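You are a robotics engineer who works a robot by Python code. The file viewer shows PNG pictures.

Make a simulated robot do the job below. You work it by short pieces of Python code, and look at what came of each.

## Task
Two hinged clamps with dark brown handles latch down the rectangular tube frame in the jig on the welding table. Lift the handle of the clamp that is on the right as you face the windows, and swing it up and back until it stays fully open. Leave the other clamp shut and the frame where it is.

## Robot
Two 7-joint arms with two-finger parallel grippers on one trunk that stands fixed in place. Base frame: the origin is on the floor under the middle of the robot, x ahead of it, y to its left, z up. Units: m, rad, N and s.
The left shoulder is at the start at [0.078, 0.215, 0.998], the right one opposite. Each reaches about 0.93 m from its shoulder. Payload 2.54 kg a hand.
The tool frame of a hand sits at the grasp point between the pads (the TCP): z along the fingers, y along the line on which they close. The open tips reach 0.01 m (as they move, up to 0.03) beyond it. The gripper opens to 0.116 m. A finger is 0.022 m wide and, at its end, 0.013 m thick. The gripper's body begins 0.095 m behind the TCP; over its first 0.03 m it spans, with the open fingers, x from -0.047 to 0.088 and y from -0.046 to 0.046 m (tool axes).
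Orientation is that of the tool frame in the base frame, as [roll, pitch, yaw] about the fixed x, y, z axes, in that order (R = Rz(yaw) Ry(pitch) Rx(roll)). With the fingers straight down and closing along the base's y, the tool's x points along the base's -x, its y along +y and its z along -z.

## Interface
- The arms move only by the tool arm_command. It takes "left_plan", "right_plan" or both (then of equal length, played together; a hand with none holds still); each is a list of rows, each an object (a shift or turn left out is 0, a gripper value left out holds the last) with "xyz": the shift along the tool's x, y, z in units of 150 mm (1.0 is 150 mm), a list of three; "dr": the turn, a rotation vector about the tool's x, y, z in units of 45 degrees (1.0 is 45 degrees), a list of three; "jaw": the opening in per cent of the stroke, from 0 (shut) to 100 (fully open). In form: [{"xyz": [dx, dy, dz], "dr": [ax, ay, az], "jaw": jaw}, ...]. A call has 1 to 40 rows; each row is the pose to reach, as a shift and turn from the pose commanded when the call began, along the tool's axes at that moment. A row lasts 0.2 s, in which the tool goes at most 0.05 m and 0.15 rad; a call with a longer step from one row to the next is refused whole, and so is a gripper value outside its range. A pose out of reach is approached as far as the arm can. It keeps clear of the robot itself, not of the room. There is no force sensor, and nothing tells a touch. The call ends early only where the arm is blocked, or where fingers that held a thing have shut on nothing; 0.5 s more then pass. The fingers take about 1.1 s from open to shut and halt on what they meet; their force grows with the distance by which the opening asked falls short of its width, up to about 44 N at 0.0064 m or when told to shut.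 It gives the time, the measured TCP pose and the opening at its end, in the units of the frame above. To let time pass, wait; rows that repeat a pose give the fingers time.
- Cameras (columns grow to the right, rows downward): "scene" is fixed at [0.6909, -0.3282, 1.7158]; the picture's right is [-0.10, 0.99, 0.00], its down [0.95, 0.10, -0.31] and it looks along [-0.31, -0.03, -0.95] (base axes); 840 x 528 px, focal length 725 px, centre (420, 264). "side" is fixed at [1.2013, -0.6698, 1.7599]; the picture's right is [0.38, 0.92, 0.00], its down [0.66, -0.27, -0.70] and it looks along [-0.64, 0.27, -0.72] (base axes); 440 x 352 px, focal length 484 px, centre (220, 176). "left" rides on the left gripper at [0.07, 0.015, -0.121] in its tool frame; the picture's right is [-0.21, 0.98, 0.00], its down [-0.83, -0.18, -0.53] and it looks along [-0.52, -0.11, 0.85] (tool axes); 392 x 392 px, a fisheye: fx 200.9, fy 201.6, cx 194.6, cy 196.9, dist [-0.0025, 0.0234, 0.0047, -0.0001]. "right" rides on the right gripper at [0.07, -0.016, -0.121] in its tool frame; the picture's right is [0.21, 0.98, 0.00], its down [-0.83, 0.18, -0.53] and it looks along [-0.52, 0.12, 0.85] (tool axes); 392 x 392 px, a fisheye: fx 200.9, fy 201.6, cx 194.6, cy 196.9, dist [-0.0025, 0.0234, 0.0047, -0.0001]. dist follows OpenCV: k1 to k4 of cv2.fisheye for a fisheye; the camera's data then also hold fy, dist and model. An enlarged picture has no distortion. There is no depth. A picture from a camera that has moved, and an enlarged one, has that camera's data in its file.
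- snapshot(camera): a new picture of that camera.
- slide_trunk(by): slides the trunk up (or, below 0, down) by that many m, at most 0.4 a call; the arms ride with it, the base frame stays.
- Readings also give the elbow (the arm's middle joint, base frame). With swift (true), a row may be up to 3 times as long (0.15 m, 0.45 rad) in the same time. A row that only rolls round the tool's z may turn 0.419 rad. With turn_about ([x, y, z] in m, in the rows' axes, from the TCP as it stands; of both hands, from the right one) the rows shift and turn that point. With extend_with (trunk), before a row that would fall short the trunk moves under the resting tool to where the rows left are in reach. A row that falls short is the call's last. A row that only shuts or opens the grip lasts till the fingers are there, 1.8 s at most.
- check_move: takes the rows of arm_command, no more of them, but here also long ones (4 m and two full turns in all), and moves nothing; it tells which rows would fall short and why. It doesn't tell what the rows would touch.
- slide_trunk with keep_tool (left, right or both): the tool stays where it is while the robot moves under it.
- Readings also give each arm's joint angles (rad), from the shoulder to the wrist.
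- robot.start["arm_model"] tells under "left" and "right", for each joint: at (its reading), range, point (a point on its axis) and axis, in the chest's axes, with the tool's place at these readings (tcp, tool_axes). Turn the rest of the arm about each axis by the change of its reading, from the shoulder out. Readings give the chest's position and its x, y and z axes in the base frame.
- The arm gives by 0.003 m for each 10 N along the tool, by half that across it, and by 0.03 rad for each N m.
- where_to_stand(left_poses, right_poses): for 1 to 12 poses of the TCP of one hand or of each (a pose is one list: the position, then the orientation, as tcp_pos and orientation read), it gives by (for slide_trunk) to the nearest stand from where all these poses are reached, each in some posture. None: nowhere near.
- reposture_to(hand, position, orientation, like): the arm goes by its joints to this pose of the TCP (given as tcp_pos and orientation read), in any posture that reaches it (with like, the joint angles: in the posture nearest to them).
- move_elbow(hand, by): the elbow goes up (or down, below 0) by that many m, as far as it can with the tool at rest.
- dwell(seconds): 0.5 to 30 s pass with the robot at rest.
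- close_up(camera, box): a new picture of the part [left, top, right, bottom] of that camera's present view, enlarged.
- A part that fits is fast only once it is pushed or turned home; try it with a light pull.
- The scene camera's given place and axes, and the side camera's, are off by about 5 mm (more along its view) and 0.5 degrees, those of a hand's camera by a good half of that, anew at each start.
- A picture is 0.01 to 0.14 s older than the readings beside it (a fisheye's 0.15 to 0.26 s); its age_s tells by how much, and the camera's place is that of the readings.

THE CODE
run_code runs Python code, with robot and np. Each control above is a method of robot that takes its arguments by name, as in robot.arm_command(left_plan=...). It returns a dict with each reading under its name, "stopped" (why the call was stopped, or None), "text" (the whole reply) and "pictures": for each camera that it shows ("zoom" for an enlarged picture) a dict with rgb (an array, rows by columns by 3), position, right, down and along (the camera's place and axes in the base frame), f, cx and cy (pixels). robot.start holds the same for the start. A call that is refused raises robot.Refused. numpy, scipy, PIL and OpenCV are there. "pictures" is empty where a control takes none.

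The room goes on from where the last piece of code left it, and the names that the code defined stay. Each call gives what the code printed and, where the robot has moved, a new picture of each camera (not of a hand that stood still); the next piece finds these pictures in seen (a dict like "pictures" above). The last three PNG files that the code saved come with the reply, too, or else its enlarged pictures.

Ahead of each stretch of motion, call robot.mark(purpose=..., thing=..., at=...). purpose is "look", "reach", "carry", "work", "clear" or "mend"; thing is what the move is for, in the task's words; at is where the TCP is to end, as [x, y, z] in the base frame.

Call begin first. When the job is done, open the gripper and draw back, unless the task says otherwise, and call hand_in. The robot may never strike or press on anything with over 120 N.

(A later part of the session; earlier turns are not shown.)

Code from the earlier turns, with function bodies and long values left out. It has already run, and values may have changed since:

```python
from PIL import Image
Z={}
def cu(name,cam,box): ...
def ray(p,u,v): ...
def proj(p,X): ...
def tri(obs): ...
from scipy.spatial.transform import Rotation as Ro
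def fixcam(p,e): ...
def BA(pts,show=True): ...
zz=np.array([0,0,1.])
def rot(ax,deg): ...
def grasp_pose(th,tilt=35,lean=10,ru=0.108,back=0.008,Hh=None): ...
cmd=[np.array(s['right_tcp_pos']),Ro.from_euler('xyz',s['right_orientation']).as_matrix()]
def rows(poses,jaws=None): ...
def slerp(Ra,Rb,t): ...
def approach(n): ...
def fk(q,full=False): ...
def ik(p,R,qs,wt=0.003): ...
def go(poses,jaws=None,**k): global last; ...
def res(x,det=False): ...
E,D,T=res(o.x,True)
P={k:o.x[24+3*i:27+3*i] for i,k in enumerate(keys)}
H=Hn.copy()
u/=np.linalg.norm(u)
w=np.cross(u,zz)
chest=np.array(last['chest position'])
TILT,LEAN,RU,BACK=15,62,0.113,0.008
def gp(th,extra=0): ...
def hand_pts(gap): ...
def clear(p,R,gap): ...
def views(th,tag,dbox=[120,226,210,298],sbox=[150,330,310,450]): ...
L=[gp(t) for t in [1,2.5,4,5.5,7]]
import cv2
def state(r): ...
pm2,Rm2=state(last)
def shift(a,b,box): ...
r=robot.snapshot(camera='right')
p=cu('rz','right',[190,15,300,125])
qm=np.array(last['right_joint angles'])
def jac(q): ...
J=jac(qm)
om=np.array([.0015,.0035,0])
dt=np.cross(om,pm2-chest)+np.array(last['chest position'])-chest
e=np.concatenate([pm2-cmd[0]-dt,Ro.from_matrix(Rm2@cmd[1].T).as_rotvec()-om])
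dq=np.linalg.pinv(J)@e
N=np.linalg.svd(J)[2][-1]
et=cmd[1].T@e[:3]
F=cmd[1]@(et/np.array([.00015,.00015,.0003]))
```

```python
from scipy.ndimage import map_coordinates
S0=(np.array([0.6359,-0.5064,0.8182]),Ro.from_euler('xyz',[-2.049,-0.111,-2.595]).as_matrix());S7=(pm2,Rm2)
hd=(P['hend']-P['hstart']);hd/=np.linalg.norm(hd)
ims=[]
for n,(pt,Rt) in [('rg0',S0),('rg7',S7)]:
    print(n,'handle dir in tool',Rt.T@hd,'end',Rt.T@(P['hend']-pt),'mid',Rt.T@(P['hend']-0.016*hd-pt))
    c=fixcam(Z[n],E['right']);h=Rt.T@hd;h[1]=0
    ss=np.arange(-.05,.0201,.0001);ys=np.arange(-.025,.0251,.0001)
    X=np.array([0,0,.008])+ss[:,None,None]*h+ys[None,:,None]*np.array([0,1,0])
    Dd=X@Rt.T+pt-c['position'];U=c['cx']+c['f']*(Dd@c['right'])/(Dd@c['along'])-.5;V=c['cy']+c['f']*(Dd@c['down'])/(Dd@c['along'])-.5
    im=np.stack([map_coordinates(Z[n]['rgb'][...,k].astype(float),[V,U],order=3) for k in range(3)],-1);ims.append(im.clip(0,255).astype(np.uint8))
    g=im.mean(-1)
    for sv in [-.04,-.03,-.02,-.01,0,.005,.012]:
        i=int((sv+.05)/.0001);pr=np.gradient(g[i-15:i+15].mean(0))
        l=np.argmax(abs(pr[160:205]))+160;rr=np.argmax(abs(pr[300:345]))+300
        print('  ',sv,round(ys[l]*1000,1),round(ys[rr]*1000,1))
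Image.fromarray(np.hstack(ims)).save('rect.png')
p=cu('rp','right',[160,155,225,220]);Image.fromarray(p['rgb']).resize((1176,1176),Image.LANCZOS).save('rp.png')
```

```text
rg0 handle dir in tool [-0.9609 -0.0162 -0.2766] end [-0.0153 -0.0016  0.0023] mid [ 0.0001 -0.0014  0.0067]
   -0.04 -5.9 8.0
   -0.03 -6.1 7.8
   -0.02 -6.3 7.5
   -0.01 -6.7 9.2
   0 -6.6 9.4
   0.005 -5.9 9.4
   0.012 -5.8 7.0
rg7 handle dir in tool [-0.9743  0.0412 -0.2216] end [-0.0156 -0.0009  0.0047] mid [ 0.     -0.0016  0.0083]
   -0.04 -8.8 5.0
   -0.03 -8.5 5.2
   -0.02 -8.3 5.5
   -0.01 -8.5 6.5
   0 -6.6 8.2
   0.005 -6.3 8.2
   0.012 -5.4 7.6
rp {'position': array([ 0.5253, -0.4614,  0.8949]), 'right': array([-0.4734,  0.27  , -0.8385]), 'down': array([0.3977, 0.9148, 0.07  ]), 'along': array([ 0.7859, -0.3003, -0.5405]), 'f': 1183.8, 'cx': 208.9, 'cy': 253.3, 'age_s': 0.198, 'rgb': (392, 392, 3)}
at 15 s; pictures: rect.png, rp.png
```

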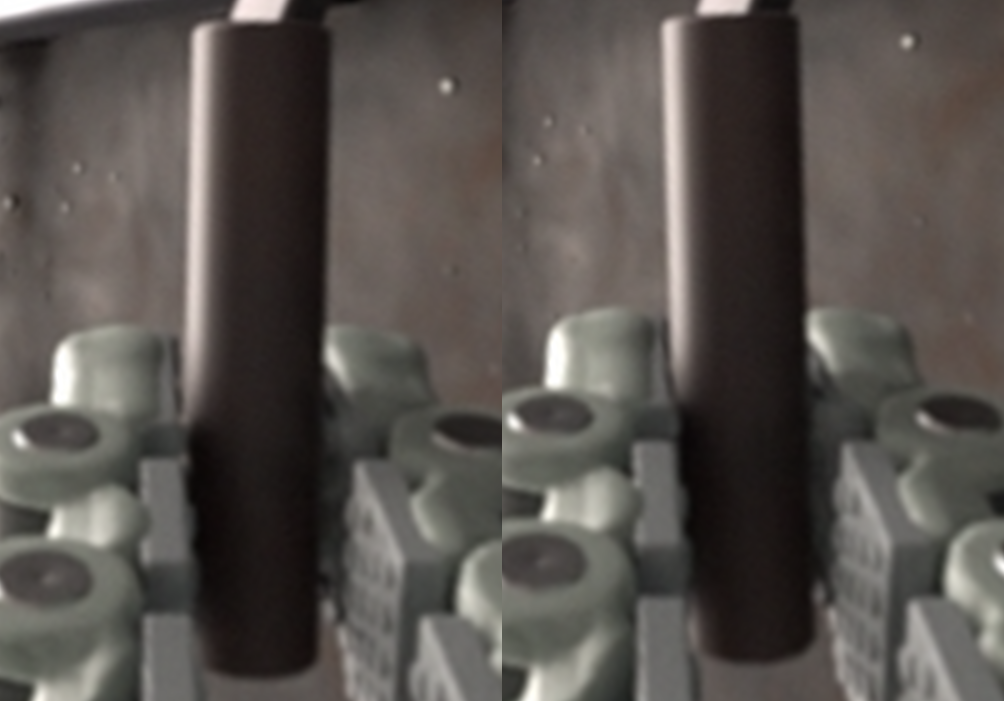

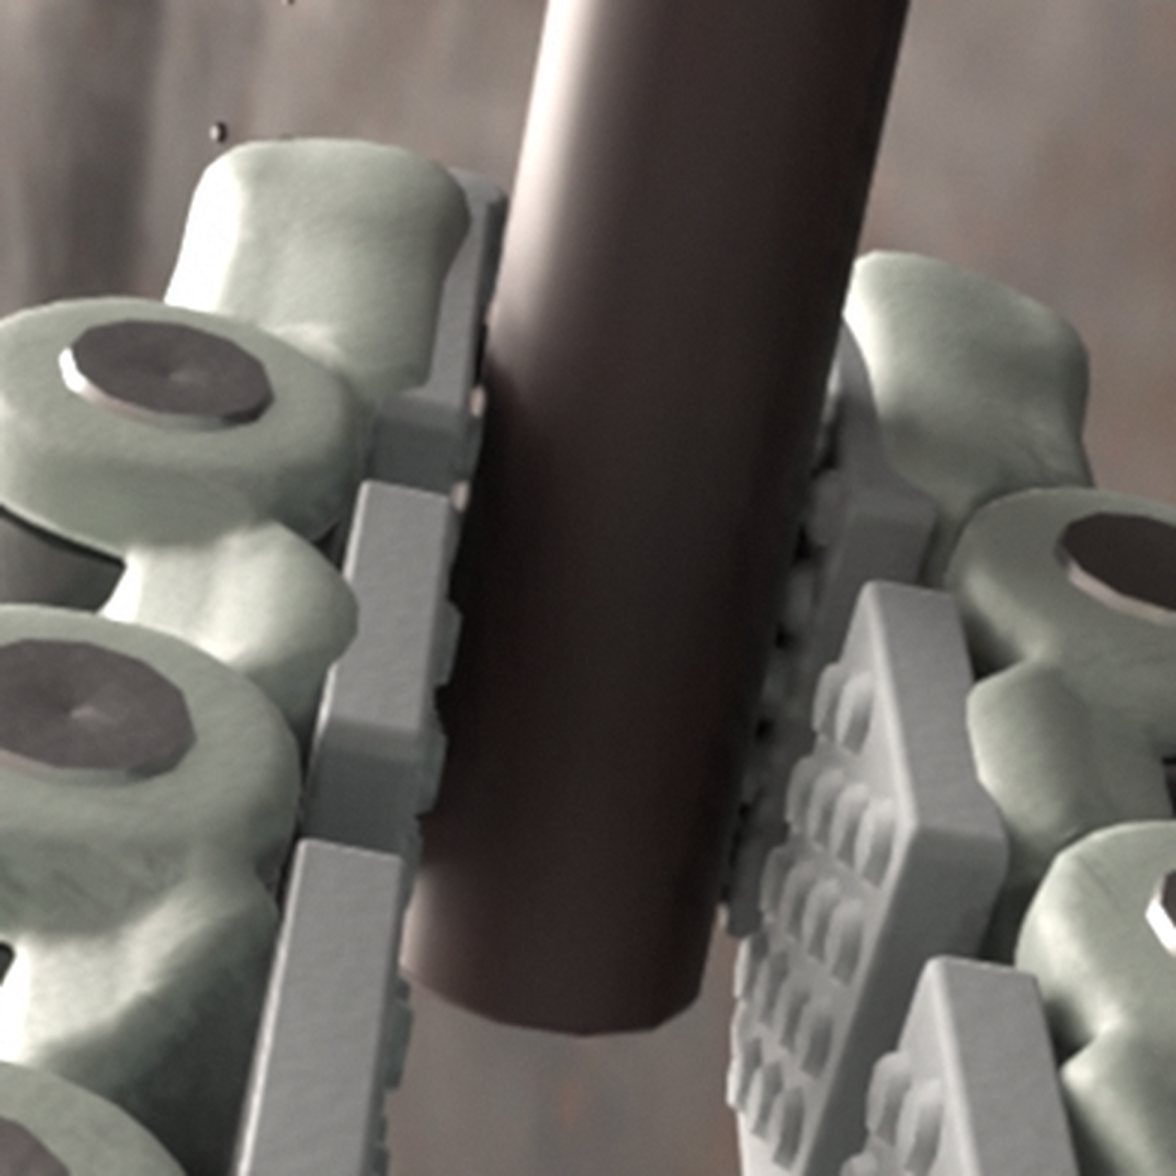

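```python
p7,R7=gp(7);R6=gp(6)[1]
pt=p7+0.002*zz-0.004*R7[:,2]+0.0015*u
L=[(p7+(pt-p7)*t,slerp(R7,R6,t)) for t in (.35,.7,1)]
robot.mark(purpose='work',thing='handle of the right clamp',at=pt.tolist())
go(L)
pm2,Rm2=state(last);print('err tool',1000*cmd[1].T@(pm2-cmd[0]))
views(7,'g8')
print('handle',shift('dg0','dg8',(255,232,305,280)),shift('sg0','sg8',(470,320,545,400)))
print('upper finger',shift('rg0','rg8',(125,265,160,315)),'lower',shift('rg0','rg8',(212,282,245,335)))
```

```text
time_s: 15.5
left_tcp_pos: [0.4061, -0.0709, 1.1178]
left_orientation: [3.141, -0.005, -3.141]
left_finger_gap: 0.1159
left_joint angles: [2.281, 0.134, -1.403, 1.377, -0.89, 1.909, -1.714]
left_elbow: [0.3412, 0.24, 1.232]
right_tcp_pos: [0.6349, -0.5053, 0.8191]
right_orientation: [-2.086, -0.046, -2.567]
right_finger_gap: 0.0135
right_joint angles: [-0.895, 2.346, 0.412, 1.777, 0.838, -1.274, 0.548]
right_elbow: [0.287, -0.4601, 1.1415]
right joints allow a turn about the tool's z of: [2.618, -3.665]
trunk travel left (down, up): [-0.235, 0.054]
chest position: [0.0512, -0.0011, 0.998]
chest axes: [[1.0, 0.0, -0.0044], [0.0, 1.0, 0.0026], [0.0044, -0.0026, 1.0]]
err mm [  1.9758  -1.4152 -18.1941] rot [-0.0161 -0.0029 -0.0315]
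FK-meas mm [0.7608 0.685  0.1446] [-0.0007 -0.0005 -0.0027]
err tool [-1.291  14.8866 10.661 ]
rg8 {'position': array([ 0.5254, -0.4614,  0.8951]), 'right': array([-0.4761,  0.2665, -0.838 ]), 'down': array([0.396 , 0.9158, 0.0663]), 'along': array([ 0.7852, -0.3003, -0.5416]), 'f': 288.0, 'cx': 182.9, 'cy': 307.2, 'age_s': 0.194, 'rgb': (392, 392, 3)}
dg8 {'position': array([ 1.2013, -0.6698,  1.7599]), 'right': array([0.3814, 0.9244, 0.    ]), 'down': array([ 0.6622, -0.2733, -0.6977]), 'along': array([-0.6449,  0.2661, -0.7164]), 'f': 2364.1, 'cx': 488.9, 'cy': -244.4, 'age_s': 0.04, 'rgb': (352, 440, 3)}
side bolt 554 581
side hstart 656 600
side hend 955 683
sg8 {'position': array([ 0.6909, -0.3282,  1.7158]), 'right': array([-0.105 ,  0.9945,  0.    ]), 'down': array([ 0.946 ,  0.0999, -0.3085]), 'along': array([-0.3068, -0.0324, -0.9512]), 'f': 3191.5, 'cx': 1256.0, 'cy': -290.4, 'age_s': 0.021, 'rgb': (528, 840, 3)}
scene bolt 558 341
scene hstart 608 414
scene hend 761 632
handle [-0.0176 -0.0858] [-0.1348 -0.1218]
upper finger [0.1408 0.0684] lower [0.0758 0.0017]
at 16 s; pictures: scene, side, rg8.png, dg8.png, sg8.png
```

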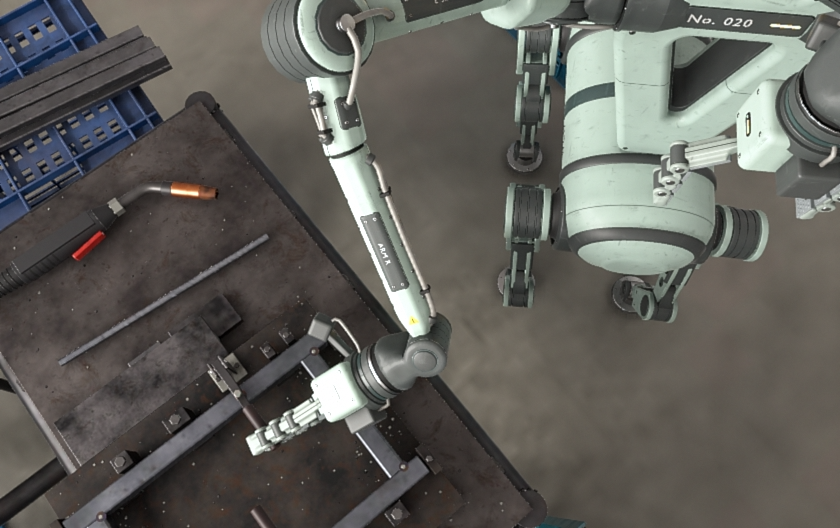

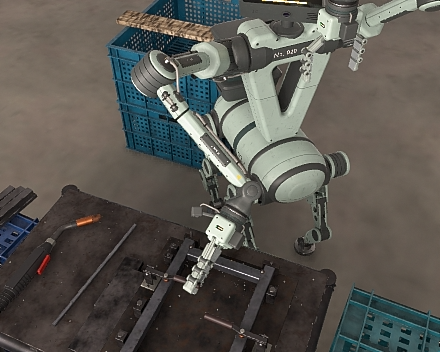

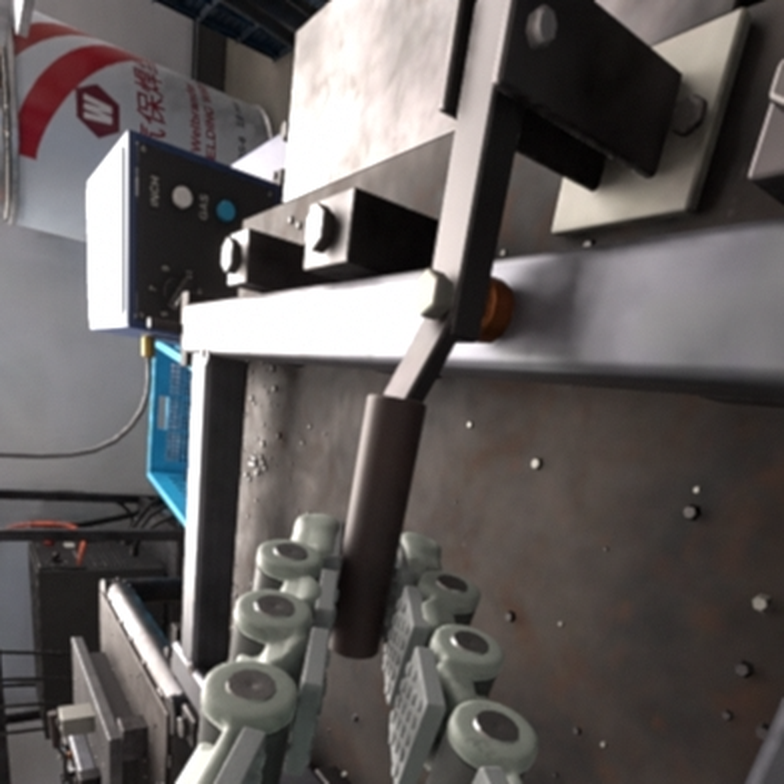

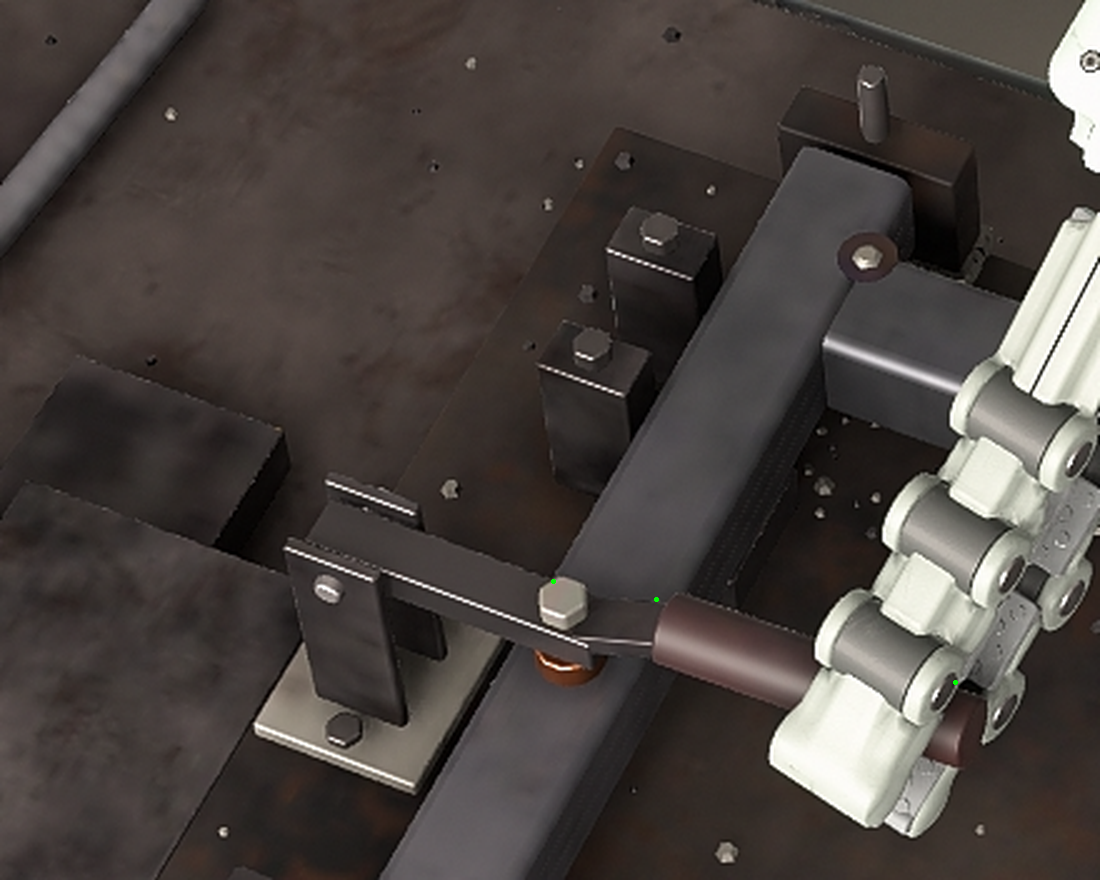

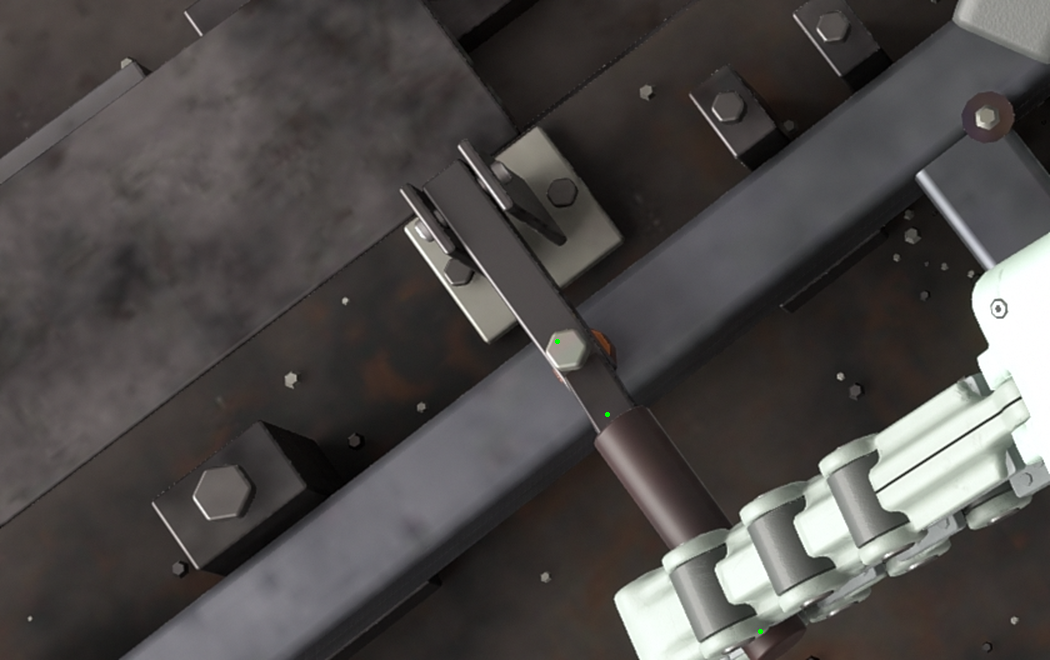

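```python
robot.mark(purpose='look',thing='handle of the right clamp',at=cmd[0].tolist())
go([(cmd[0],cmd[1])],[12])
pm2,Rm2=state(last);print('err tool',1000*cmd[1].T@(pm2-cmd[0]))
views(7,'g9')
print('handle',shift('dg0','dg9',(255,232,305,280)),shift('sg0','sg9',(470,320,545,400)))
print('upper finger',shift('rg0','rg9',(125,265,160,315)),'lower',shift('rg0','rg9',(212,282,245,335)))
```

```text
time_s: 16.4
left_tcp_pos: [0.4021, -0.0699, 1.1172]
left_orientation: [-3.141, -0.003, -3.141]
left_finger_gap: 0.1159
left_joint angles: [2.281, 0.136, -1.403, 1.379, -0.89, 1.908, -1.712]
left_elbow: [0.3408, 0.2431, 1.2295]
right_tcp_pos: [0.6308, -0.5036, 0.8306]
right_orientation: [-2.085, -0.031, -2.579]
right_finger_gap: 0.0286
right_joint angles: [-0.878, 2.34, 0.419, 1.787, 0.85, -1.29, 0.552]
right_elbow: [0.2843, -0.4613, 1.1457]
right joints allow a turn about the tool's z of: [2.618, -3.665]
trunk travel left (down, up): [-0.235, 0.054]
chest position: [0.0491, -0.0008, 0.9984]
chest axes: [[1.0, 0.0, -0.0016], [0.0, 1.0, 0.0011], [0.0016, -0.0011, 1.0]]
err mm [-2.1242  0.2848 -6.6941] rot [-0.0155  0.0003 -0.0126]
FK-meas mm [ 0.8963  0.4271 -0.9985] [0.0002 0.0013 0.0006]
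err tool [1.5196 6.5594 2.0176]
rg9 {'position': array([ 0.522 , -0.4565,  0.9042]), 'right': array([-0.4597,  0.2803, -0.8427]), 'down': array([0.4073, 0.9097, 0.0803]), 'along': array([ 0.7892, -0.3062, -0.5324]), 'f': 288.0, 'cx': 182.9, 'cy': 307.2, 'age_s': 0.196, 'rgb': (392, 392, 3)}
dg9 {'position': array([ 1.2013, -0.6698,  1.7599]), 'right': array([0.3814, 0.9244, 0.    ]), 'down': array([ 0.6622, -0.2733, -0.6977]), 'along': array([-0.6449,  0.2661, -0.7164]), 'f': 2364.1, 'cx': 488.9, 'cy': -244.4, 'age_s': 0.041, 'rgb': (352, 440, 3)}
side bolt 554 581
side hstart 656 600
side hend 955 683
sg9 {'position': array([ 0.6909, -0.3282,  1.7158]), 'right': array([-0.105 ,  0.9945,  0.    ]), 'down': array([ 0.946 ,  0.0999, -0.3085]), 'along': array([-0.3068, -0.0324, -0.9512]), 'f': 3191.5, 'cx': 1256.0, 'cy': -290.4, 'age_s': 0.023, 'rgb': (528, 840, 3)}
scene bolt 558 341
scene hstart 608 414
scene hend 761 632
handle [-0.0051 -0.0375] [-0.1051 -0.1033]
upper finger [3.473  3.8558] lower [ -3.8517 -10.5553]
at 17 s; pictures: scene, right, side, rg9.png, dg9.png, sg9.png
```

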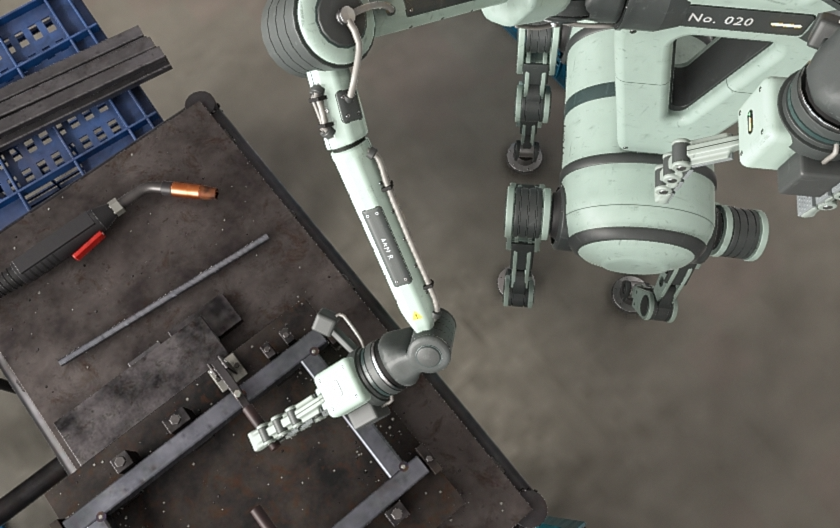

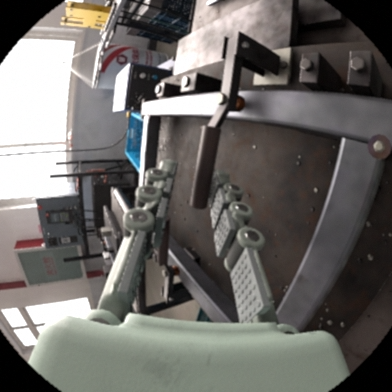

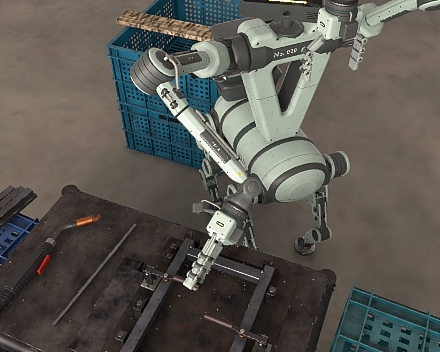

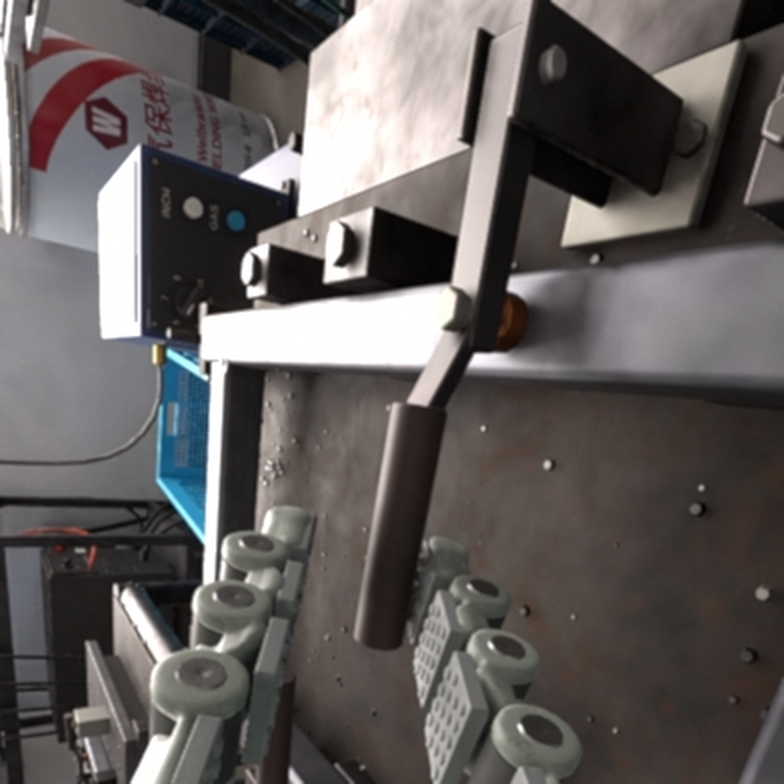

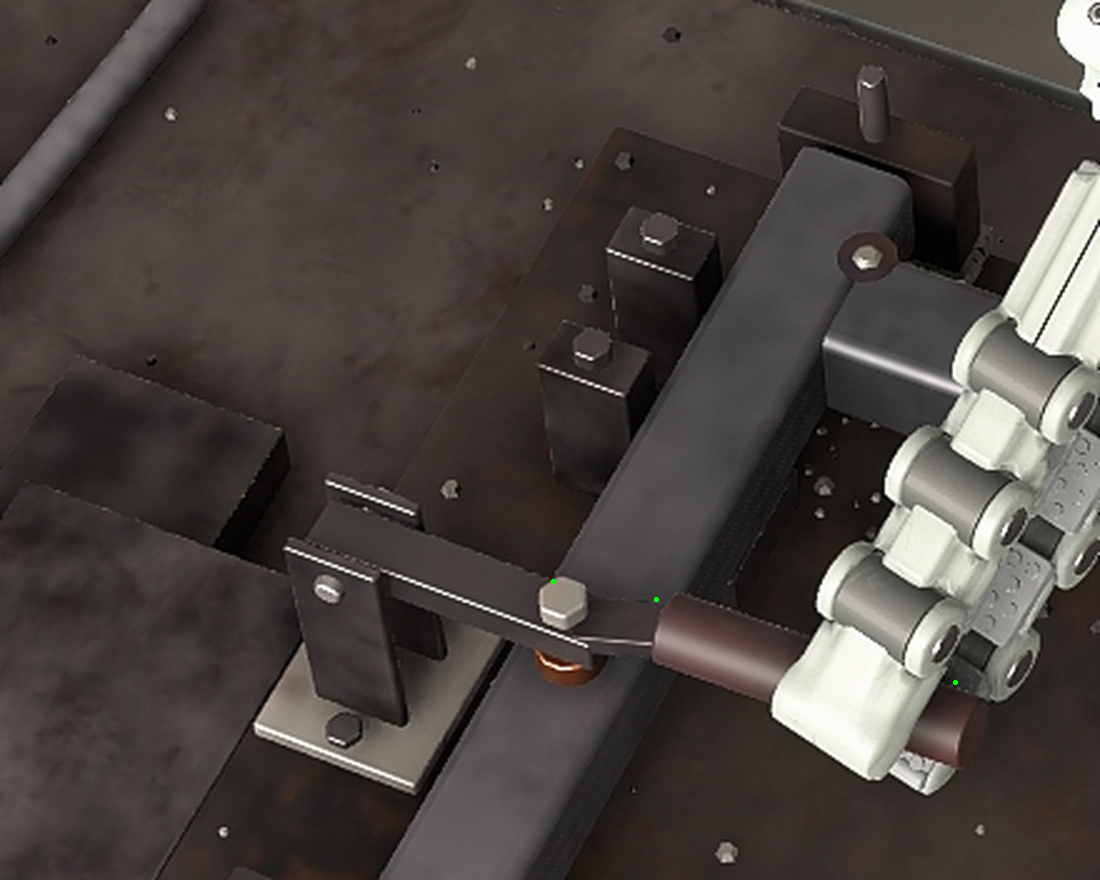

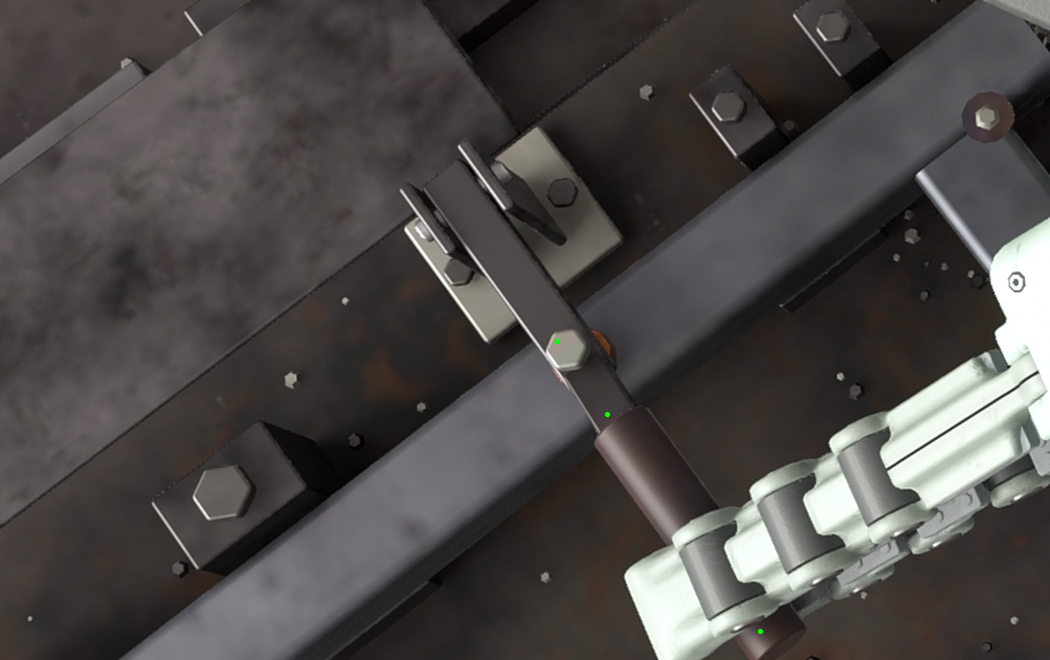

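```python
last=robot.dwell(seconds=0.6);print(last['text'])
pm2,Rm2=state(last);print('err tool',1000*cmd[1].T@(pm2-cmd[0]),Ro.from_matrix(cmd[1].T@Rm2).as_rotvec())
print('handle in tool',Rm2.T@(P['hend']-0.016*hd-pm2),Rm2.T@hd)
cu('sg10','scene',[150,330,310,450])
Z['s1o']=dict(rgb=np.roll(Z['s1']['rgb'],(44,66),(0,1)))
for n in ['sg0','sg7','sg8','sg9','sg10']: print(n,shift('s1o',n,(470,320,545,400)),shift('s1o',n,(432,258,476,300)),shift('s1o',n,(140,350,220,430)))
p=cu('rp2','right',[150,145,240,235]);Image.fromarray(p['rgb']).resize((1176,1176),Image.LANCZOS).save('rp2.png')
p=cu('rp3','right',[205,80,260,135]);Image.fromarray(p['rgb']).resize((1176,1176),Image.LANCZOS).rotate(-90).save('rp3.png')
```

```text
time_s: 17.2
left_tcp_pos: [0.4024, -0.0701, 1.1173]
left_orientation: [-3.141, -0.003, -3.141]
left_finger_gap: 0.1159
left_joint angles: [2.281, 0.134, -1.403, 1.377, -0.89, 1.909, -1.714]
left_elbow: [0.3408, 0.2431, 1.2295]
right_tcp_pos: [0.6316, -0.5025, 0.8248]
right_orientation: [-2.098, -0.033, -2.577]
right_finger_gap: 0.0168
right_joint angles: [-0.881, 2.34, 0.419, 1.789, 0.859, -1.285, 0.55]
right_elbow: [0.2816, -0.4611, 1.1424]
trunk travel left (down, up): [-0.235, 0.054]
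chest position: [0.0494, -0.001, 0.9981]
chest axes: [[1.0, 0.0, -0.0021], [0.0, 1.0, 0.0014], [0.0021, -0.0014, 1.0]]
FK-meas mm [-1.2705  0.7635 -0.0881] [-0.      0.0027 -0.    ]
err tool [ 0.1441 11.8748  4.3293] [-0.0285 -0.0004 -0.0153]
handle in tool [-0.0014  0.0011  0.0148] [-0.9731  0.0535 -0.2241]
sg10 {'position': array([ 0.6909, -0.3282,  1.7158]), 'right': array([-0.105 ,  0.9945,  0.    ]), 'down': array([ 0.946 ,  0.0999, -0.3085]), 'along': array([-0.3068, -0.0324, -0.9512]), 'f': 3191.5, 'cx': 1256.0, 'cy': -290.4, 'age_s': 0.02, 'rgb': (528, 840, 3)}
sg0 [-0.0399 -0.0615] [ 0.0008 -0.0348] [-0.0179 -0.0098]
sg7 [-0.1803 -0.1837] [-0.0763 -0.0871] [-0.0145 -0.0225]
sg8 [-0.1848 -0.1938] [-0.0896 -0.1016] [-0.0165 -0.0286]
sg9 [-0.1498 -0.169 ] [-0.052  -0.0884] [-0.0147 -0.0245]
sg10 [-0.1443 -0.1297] [-0.054  -0.0622] [-0.016  -0.0259]
rp2 {'position': array([ 0.5203, -0.4552,  0.9018]), 'right': array([-0.4676,  0.2854, -0.8365]), 'down': array([0.4066, 0.9098, 0.0831]), 'along': array([ 0.7849, -0.3012, -0.5415]), 'f': 841.0, 'cx': 193.9, 'cy': 226.6, 'age_s': 0.192, 'rgb': (392, 392, 3)}
rp3 {'position': array([ 0.5203, -0.4552,  0.9018]), 'right': array([-0.4676,  0.2854, -0.8365]), 'down': array([0.4066, 0.9098, 0.0831]), 'along': array([ 0.7849, -0.3012, -0.5415]), 'f': 1080.9, 'cx': -39.4, 'cy': 734.7, 'age_s': 0.192, 'rgb': (392, 392, 3)}
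at 17 s; pictures: scene, side, sg10.png, rp2.png, rp3.png
```

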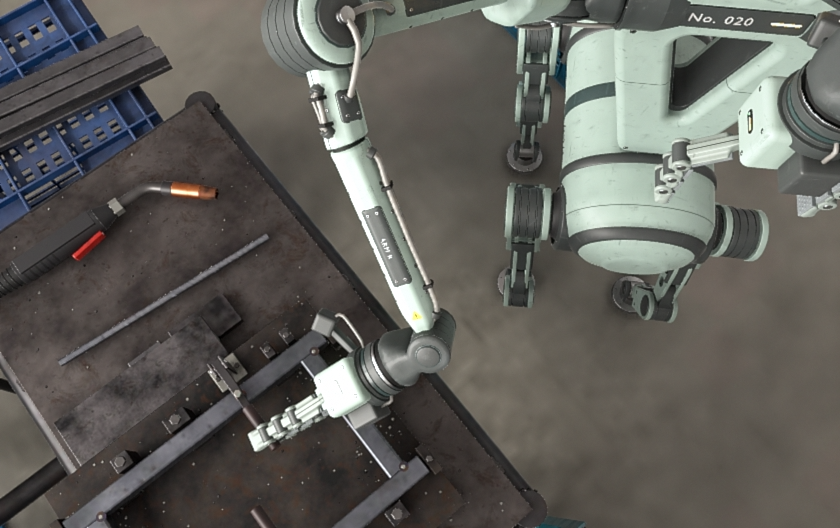

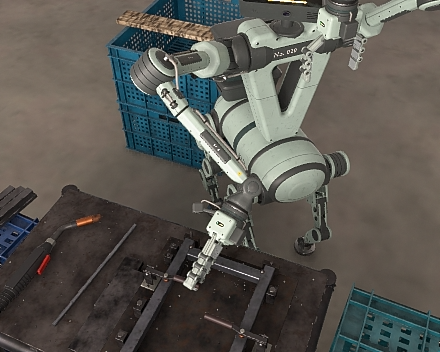

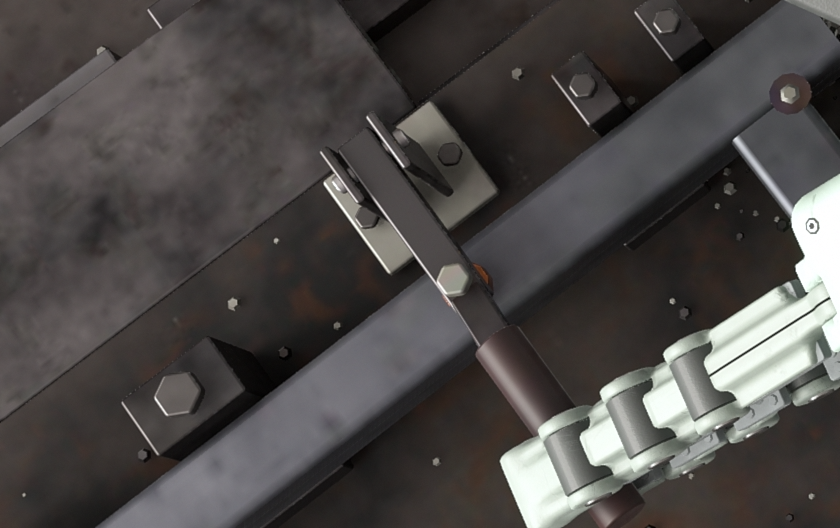

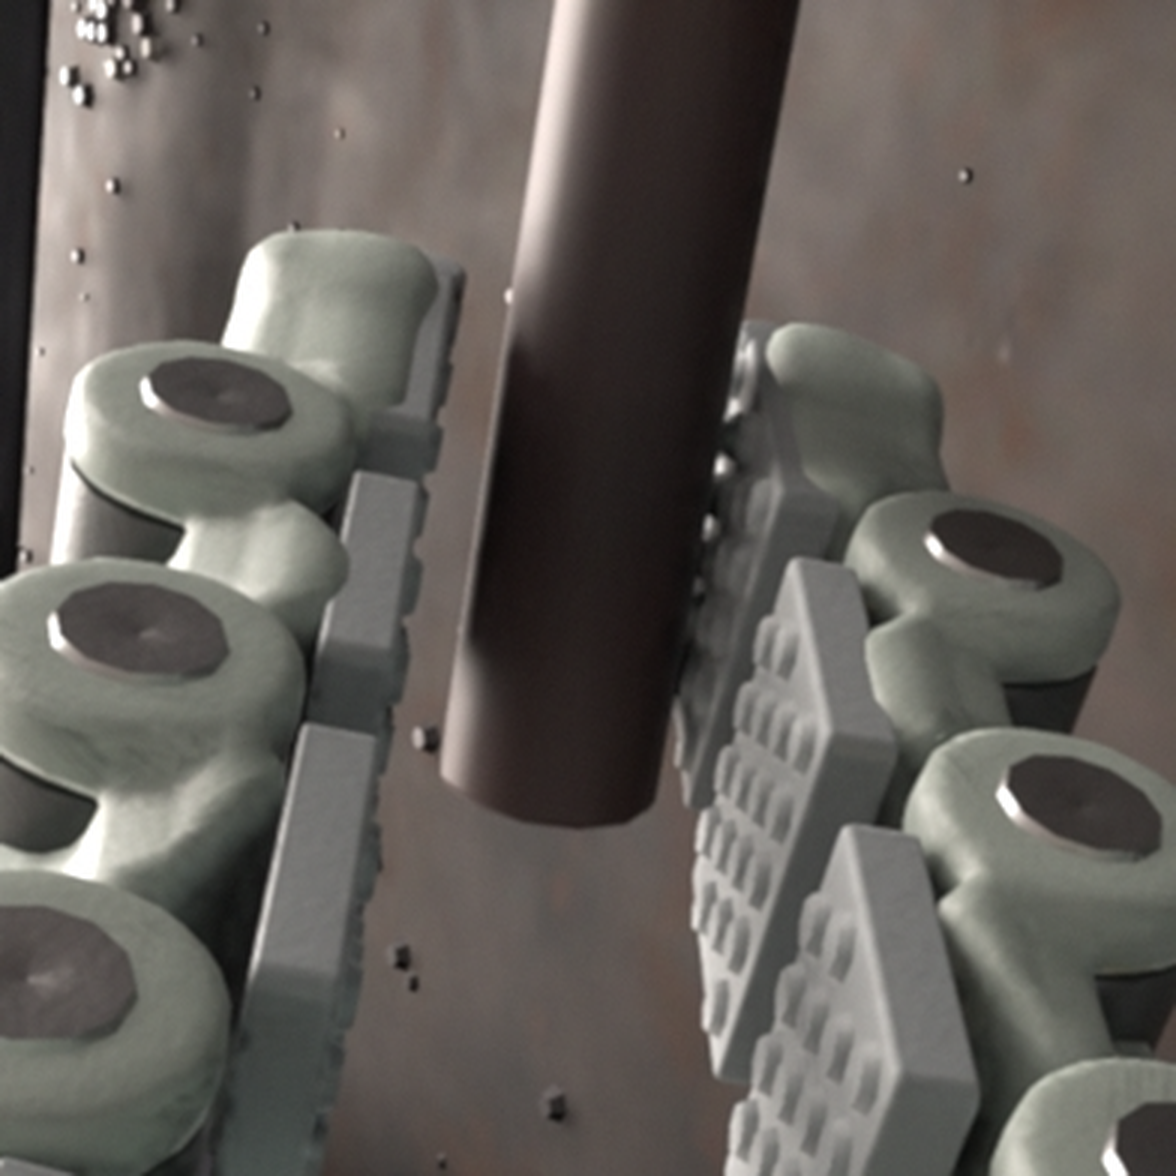

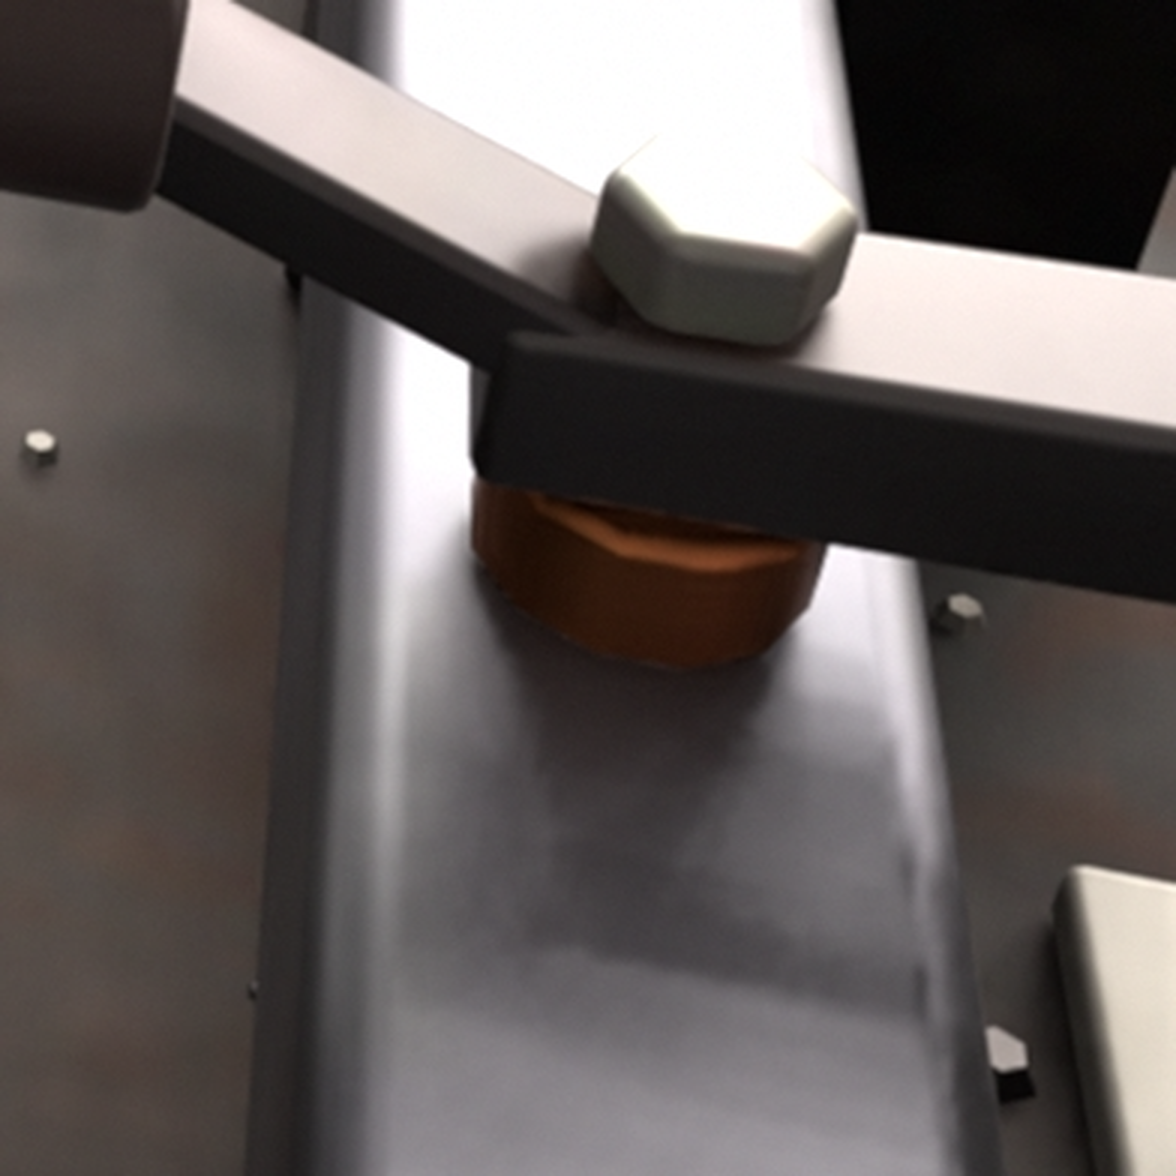

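```python
last=robot.dwell(seconds=0.5);print(last['text'])
pm2,Rm2=state(last);print('err tool',1000*cmd[1].T@(pm2-cmd[0]),Ro.from_matrix(cmd[1].T@Rm2).as_rotvec())
print('handle in tool',Rm2.T@(P['hend']-0.016*hd-pm2),Rm2.T@hd)
cu('sg11','scene',[150,330,310,450])
for n in ['sg11']: print(n,shift('s1o',n,(470,320,545,400)),shift('s1o',n,(432,258,476,300)),shift('s1o',n,(140,350,220,430)))
p=cu('rp2','right',[150,145,240,235]);Image.fromarray(p['rgb']).resize((784,784),Image.LANCZOS).save('rp2.png')
p=cu('oth','side',[195,290,285,352]);Image.fromarray(p['rgb']).resize((1100,880),Image.LANCZOS).save('oth.png')
```

```text
time_s: 17.8
left_tcp_pos: [0.4024, -0.0701, 1.1172]
left_orientation: [-3.141, -0.003, -3.141]
left_finger_gap: 0.1159
left_joint angles: [2.281, 0.134, -1.403, 1.377, -0.89, 1.909, -1.714]
left_elbow: [0.3408, 0.2431, 1.2295]
right_tcp_pos: [0.6316, -0.5025, 0.8248]
right_orientation: [-2.098, -0.033, -2.577]
right_finger_gap: 0.0168
right_joint angles: [-0.881, 2.34, 0.419, 1.789, 0.859, -1.285, 0.55]
right_elbow: [0.2816, -0.4611, 1.1424]
trunk travel left (down, up): [-0.235, 0.054]
chest position: [0.0494, -0.001, 0.9981]
chest axes: [[1.0, 0.0, -0.0021], [0.0, 1.0, 0.0014], [0.0021, -0.0014, 1.0]]
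FK-meas mm [-1.2705  0.7635 -0.0881] [-0.      0.0027 -0.    ]
err tool [ 0.1441 11.8748  4.3293] [-0.0285 -0.0004 -0.0153]
handle in tool [-0.0014  0.0011  0.0148] [-0.9731  0.0535 -0.2241]
sg11 {'position': array([ 0.6909, -0.3282,  1.7158]), 'right': array([-0.105 ,  0.9945,  0.    ]), 'down': array([ 0.946 ,  0.0999, -0.3085]), 'along': array([-0.3068, -0.0324, -0.9512]), 'f': 3191.5, 'cx': 1256.0, 'cy': -290.4, 'age_s': 0.027, 'rgb': (528, 840, 3)}
sg11 [-0.1667 -0.1258] [-0.0561 -0.0892] [-0.0203 -0.0161]
rp2 {'position': array([ 0.5203, -0.4552,  0.9018]), 'right': array([-0.4677,  0.2856, -0.8364]), 'down': array([0.4066, 0.9098, 0.0834]), 'along': array([ 0.7848, -0.3011, -0.5416]), 'f': 841.0, 'cx': 193.9, 'cy': 226.6, 'age_s': 0.2, 'rgb': (392, 392, 3)}
oth {'position': array([ 1.2013, -0.6698,  1.7599]), 'right': array([0.3814, 0.9244, 0.    ]), 'down': array([ 0.6622, -0.2733, -0.6977]), 'along': array([-0.6449,  0.2661, -0.7164]), 'f': 2364.1, 'cx': 122.2, 'cy': -508.4, 'age_s': 0.046, 'rgb': (352, 440, 3)}
at 18 s; pictures: scene, side, sg11.png, rp2.png, oth.png
```

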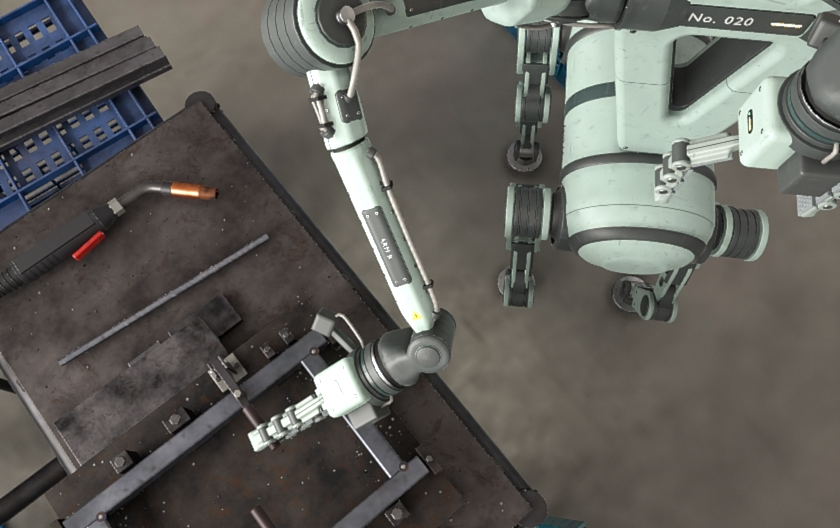

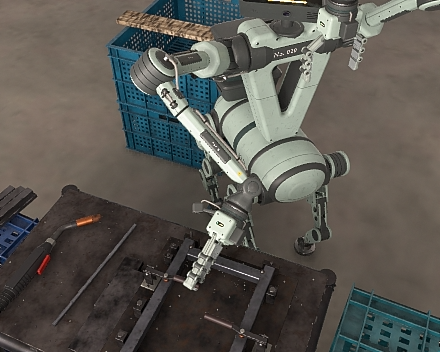

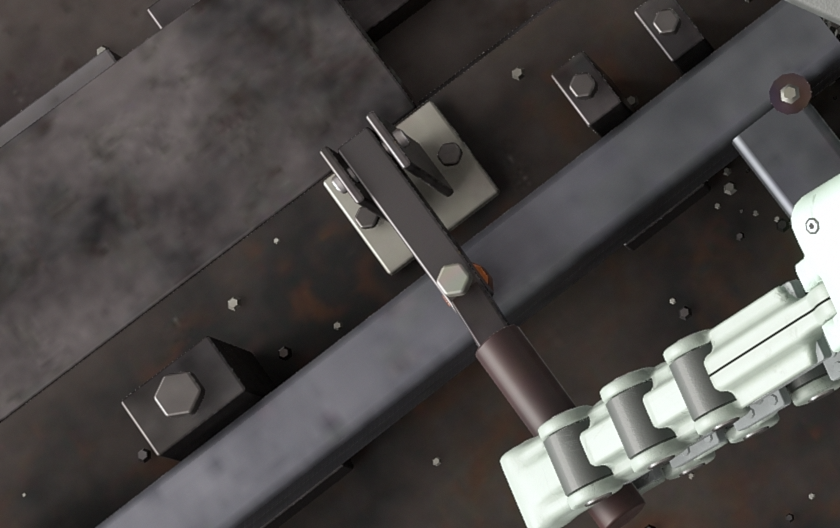

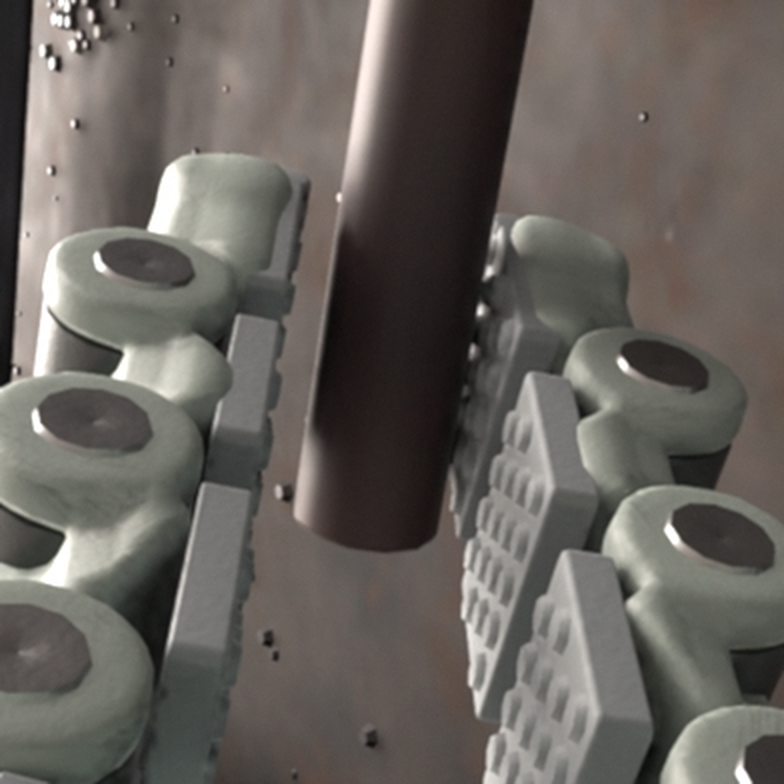

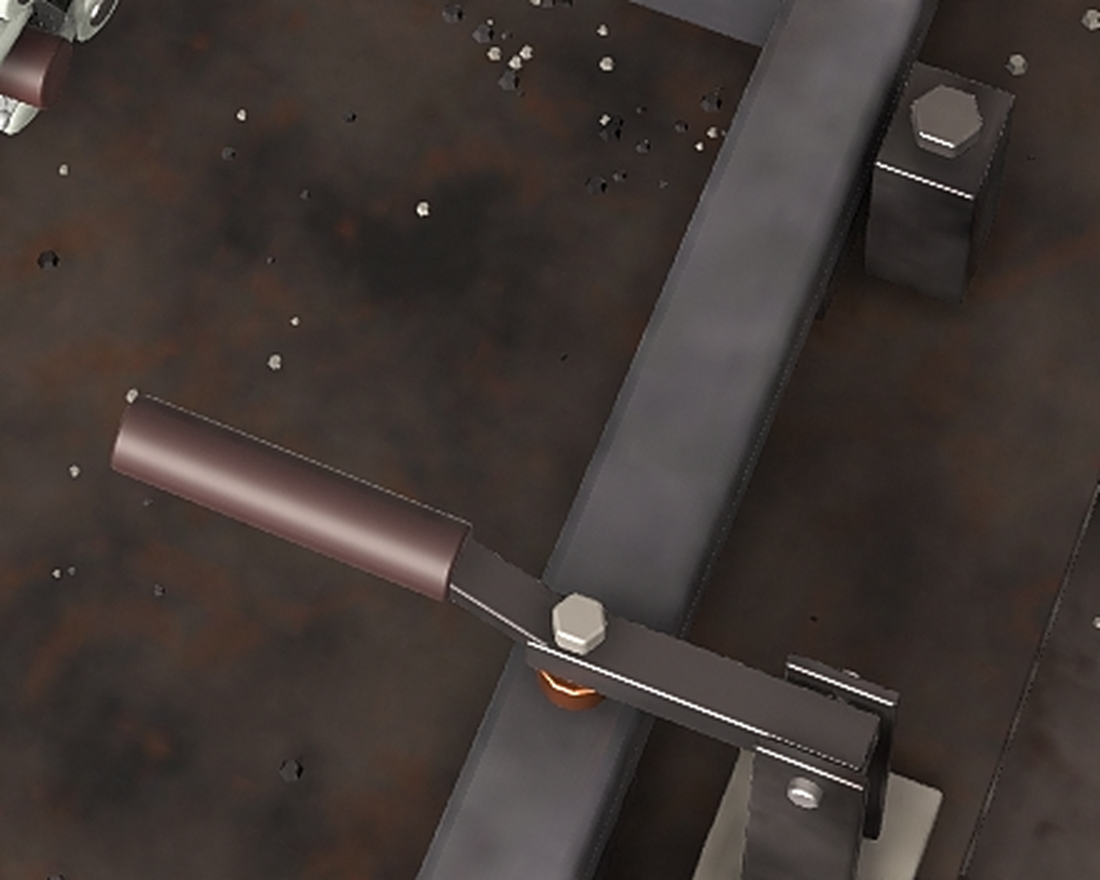

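```python
RU,BACK=0.1125,0.015
def gq(th,thr=None,extra=0):
    R=grasp_pose(th if thr is None else thr,TILT+extra,LEAN)[1]
    return H+rot(w,th)@(RU*u+0.0126*zz)-BACK*R[:,2],R
pe,Re=gq(12,6.5)
print('step mm',1000*(pe-cmd[0]),'e if stuck',1000*Re.T@(pm2-pe))
a,Ra=cmd
L=[(a+(pe-a)*t,slerp(Ra,Re,t)) for t in (.25,.5,.75,1)]
assert (Re.T@(pm2-pe))[1]<0.0208
robot.mark(purpose='work',thing='handle of the right clamp',at=pe.tolist())
go(L)
pm2,Rm2=state(last);print('err tool',1000*cmd[1].T@(pm2-cmd[0]))
print('handle in tool',Rm2.T@(P['hend']-0.016*hd-pm2))
views(12,'g12')
```

```text
step mm [-4.6585 -1.0513  8.8557] e if stuck [-4.3608 18.8354  9.9538]
time_s: 18.8
left_tcp_pos: [0.4049, -0.0709, 1.1178]
left_orientation: [-3.141, -0.005, -3.141]
left_finger_gap: 0.1159
left_joint angles: [2.281, 0.134, -1.403, 1.377, -0.89, 1.909, -1.714]
left_elbow: [0.3408, 0.2431, 1.2295]
right_tcp_pos: [0.6281, -0.5017, 0.8273]
right_orientation: [-2.114, -0.031, -2.576]
right_finger_gap: 0.0177
right_joint angles: [-0.859, 2.327, 0.417, 1.805, 0.869, -1.281, 0.539]
right_elbow: [0.2768, -0.4609, 1.145]
right joints allow a turn about the tool's z of: [2.618, -3.665]
trunk travel left (down, up): [-0.235, 0.054]
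chest position: [0.0514, -0.0018, 0.9981]
chest axes: [[1.0, 0.0, -0.0039], [0.0, 1.0, 0.0022], [0.0039, -0.0022, 1.0]]
err mm [ -0.1657   3.2361 -18.8498] rot [-0.0425  0.0021 -0.0214]
FK-meas mm [ 0.5786  0.7273 -0.5499] [ 0.0002 -0.0018  0.0019]
err tool [-1.7839 17.8812  6.5495]
handle in tool [-0.004   0.0016  0.0182]
rg12 {'position': array([ 0.5174, -0.4579,  0.9033]), 'right': array([-0.47  ,  0.2984, -0.8306]), 'down': array([0.406 , 0.9088, 0.0967]), 'along': array([ 0.7837, -0.2918, -0.5483]), 'f': 288.0, 'cx': 182.9, 'cy': 307.2, 'age_s': 0.178, 'rgb': (392, 392, 3)}
dg12 {'position': array([ 1.2013, -0.6698,  1.7599]), 'right': array([0.3814, 0.9244, 0.    ]), 'down': array([ 0.6622, -0.2733, -0.6977]), 'along': array([-0.6449,  0.2661, -0.7164]), 'f': 2364.1, 'cx': 488.9, 'cy': -244.4, 'age_s': 0.024, 'rgb': (352, 440, 3)}
side bolt 546 568
side hstart 644 580
side hend 937 644
sg12 {'position': array([ 0.6909, -0.3282,  1.7158]), 'right': array([-0.105 ,  0.9945,  0.    ]), 'down': array([ 0.946 ,  0.0999, -0.3085]), 'along': array([-0.3068, -0.0324, -0.9512]), 'f': 3191.5, 'cx': 1256.0, 'cy': -290.4, 'age_s': 0.039, 'rgb': (528, 840, 3)}
scene bolt 551 335
scene hstart 597 404
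scene hend 743 617
at 19 s; pictures: scene, side, rg12.png, dg12.png, sg12.png
```

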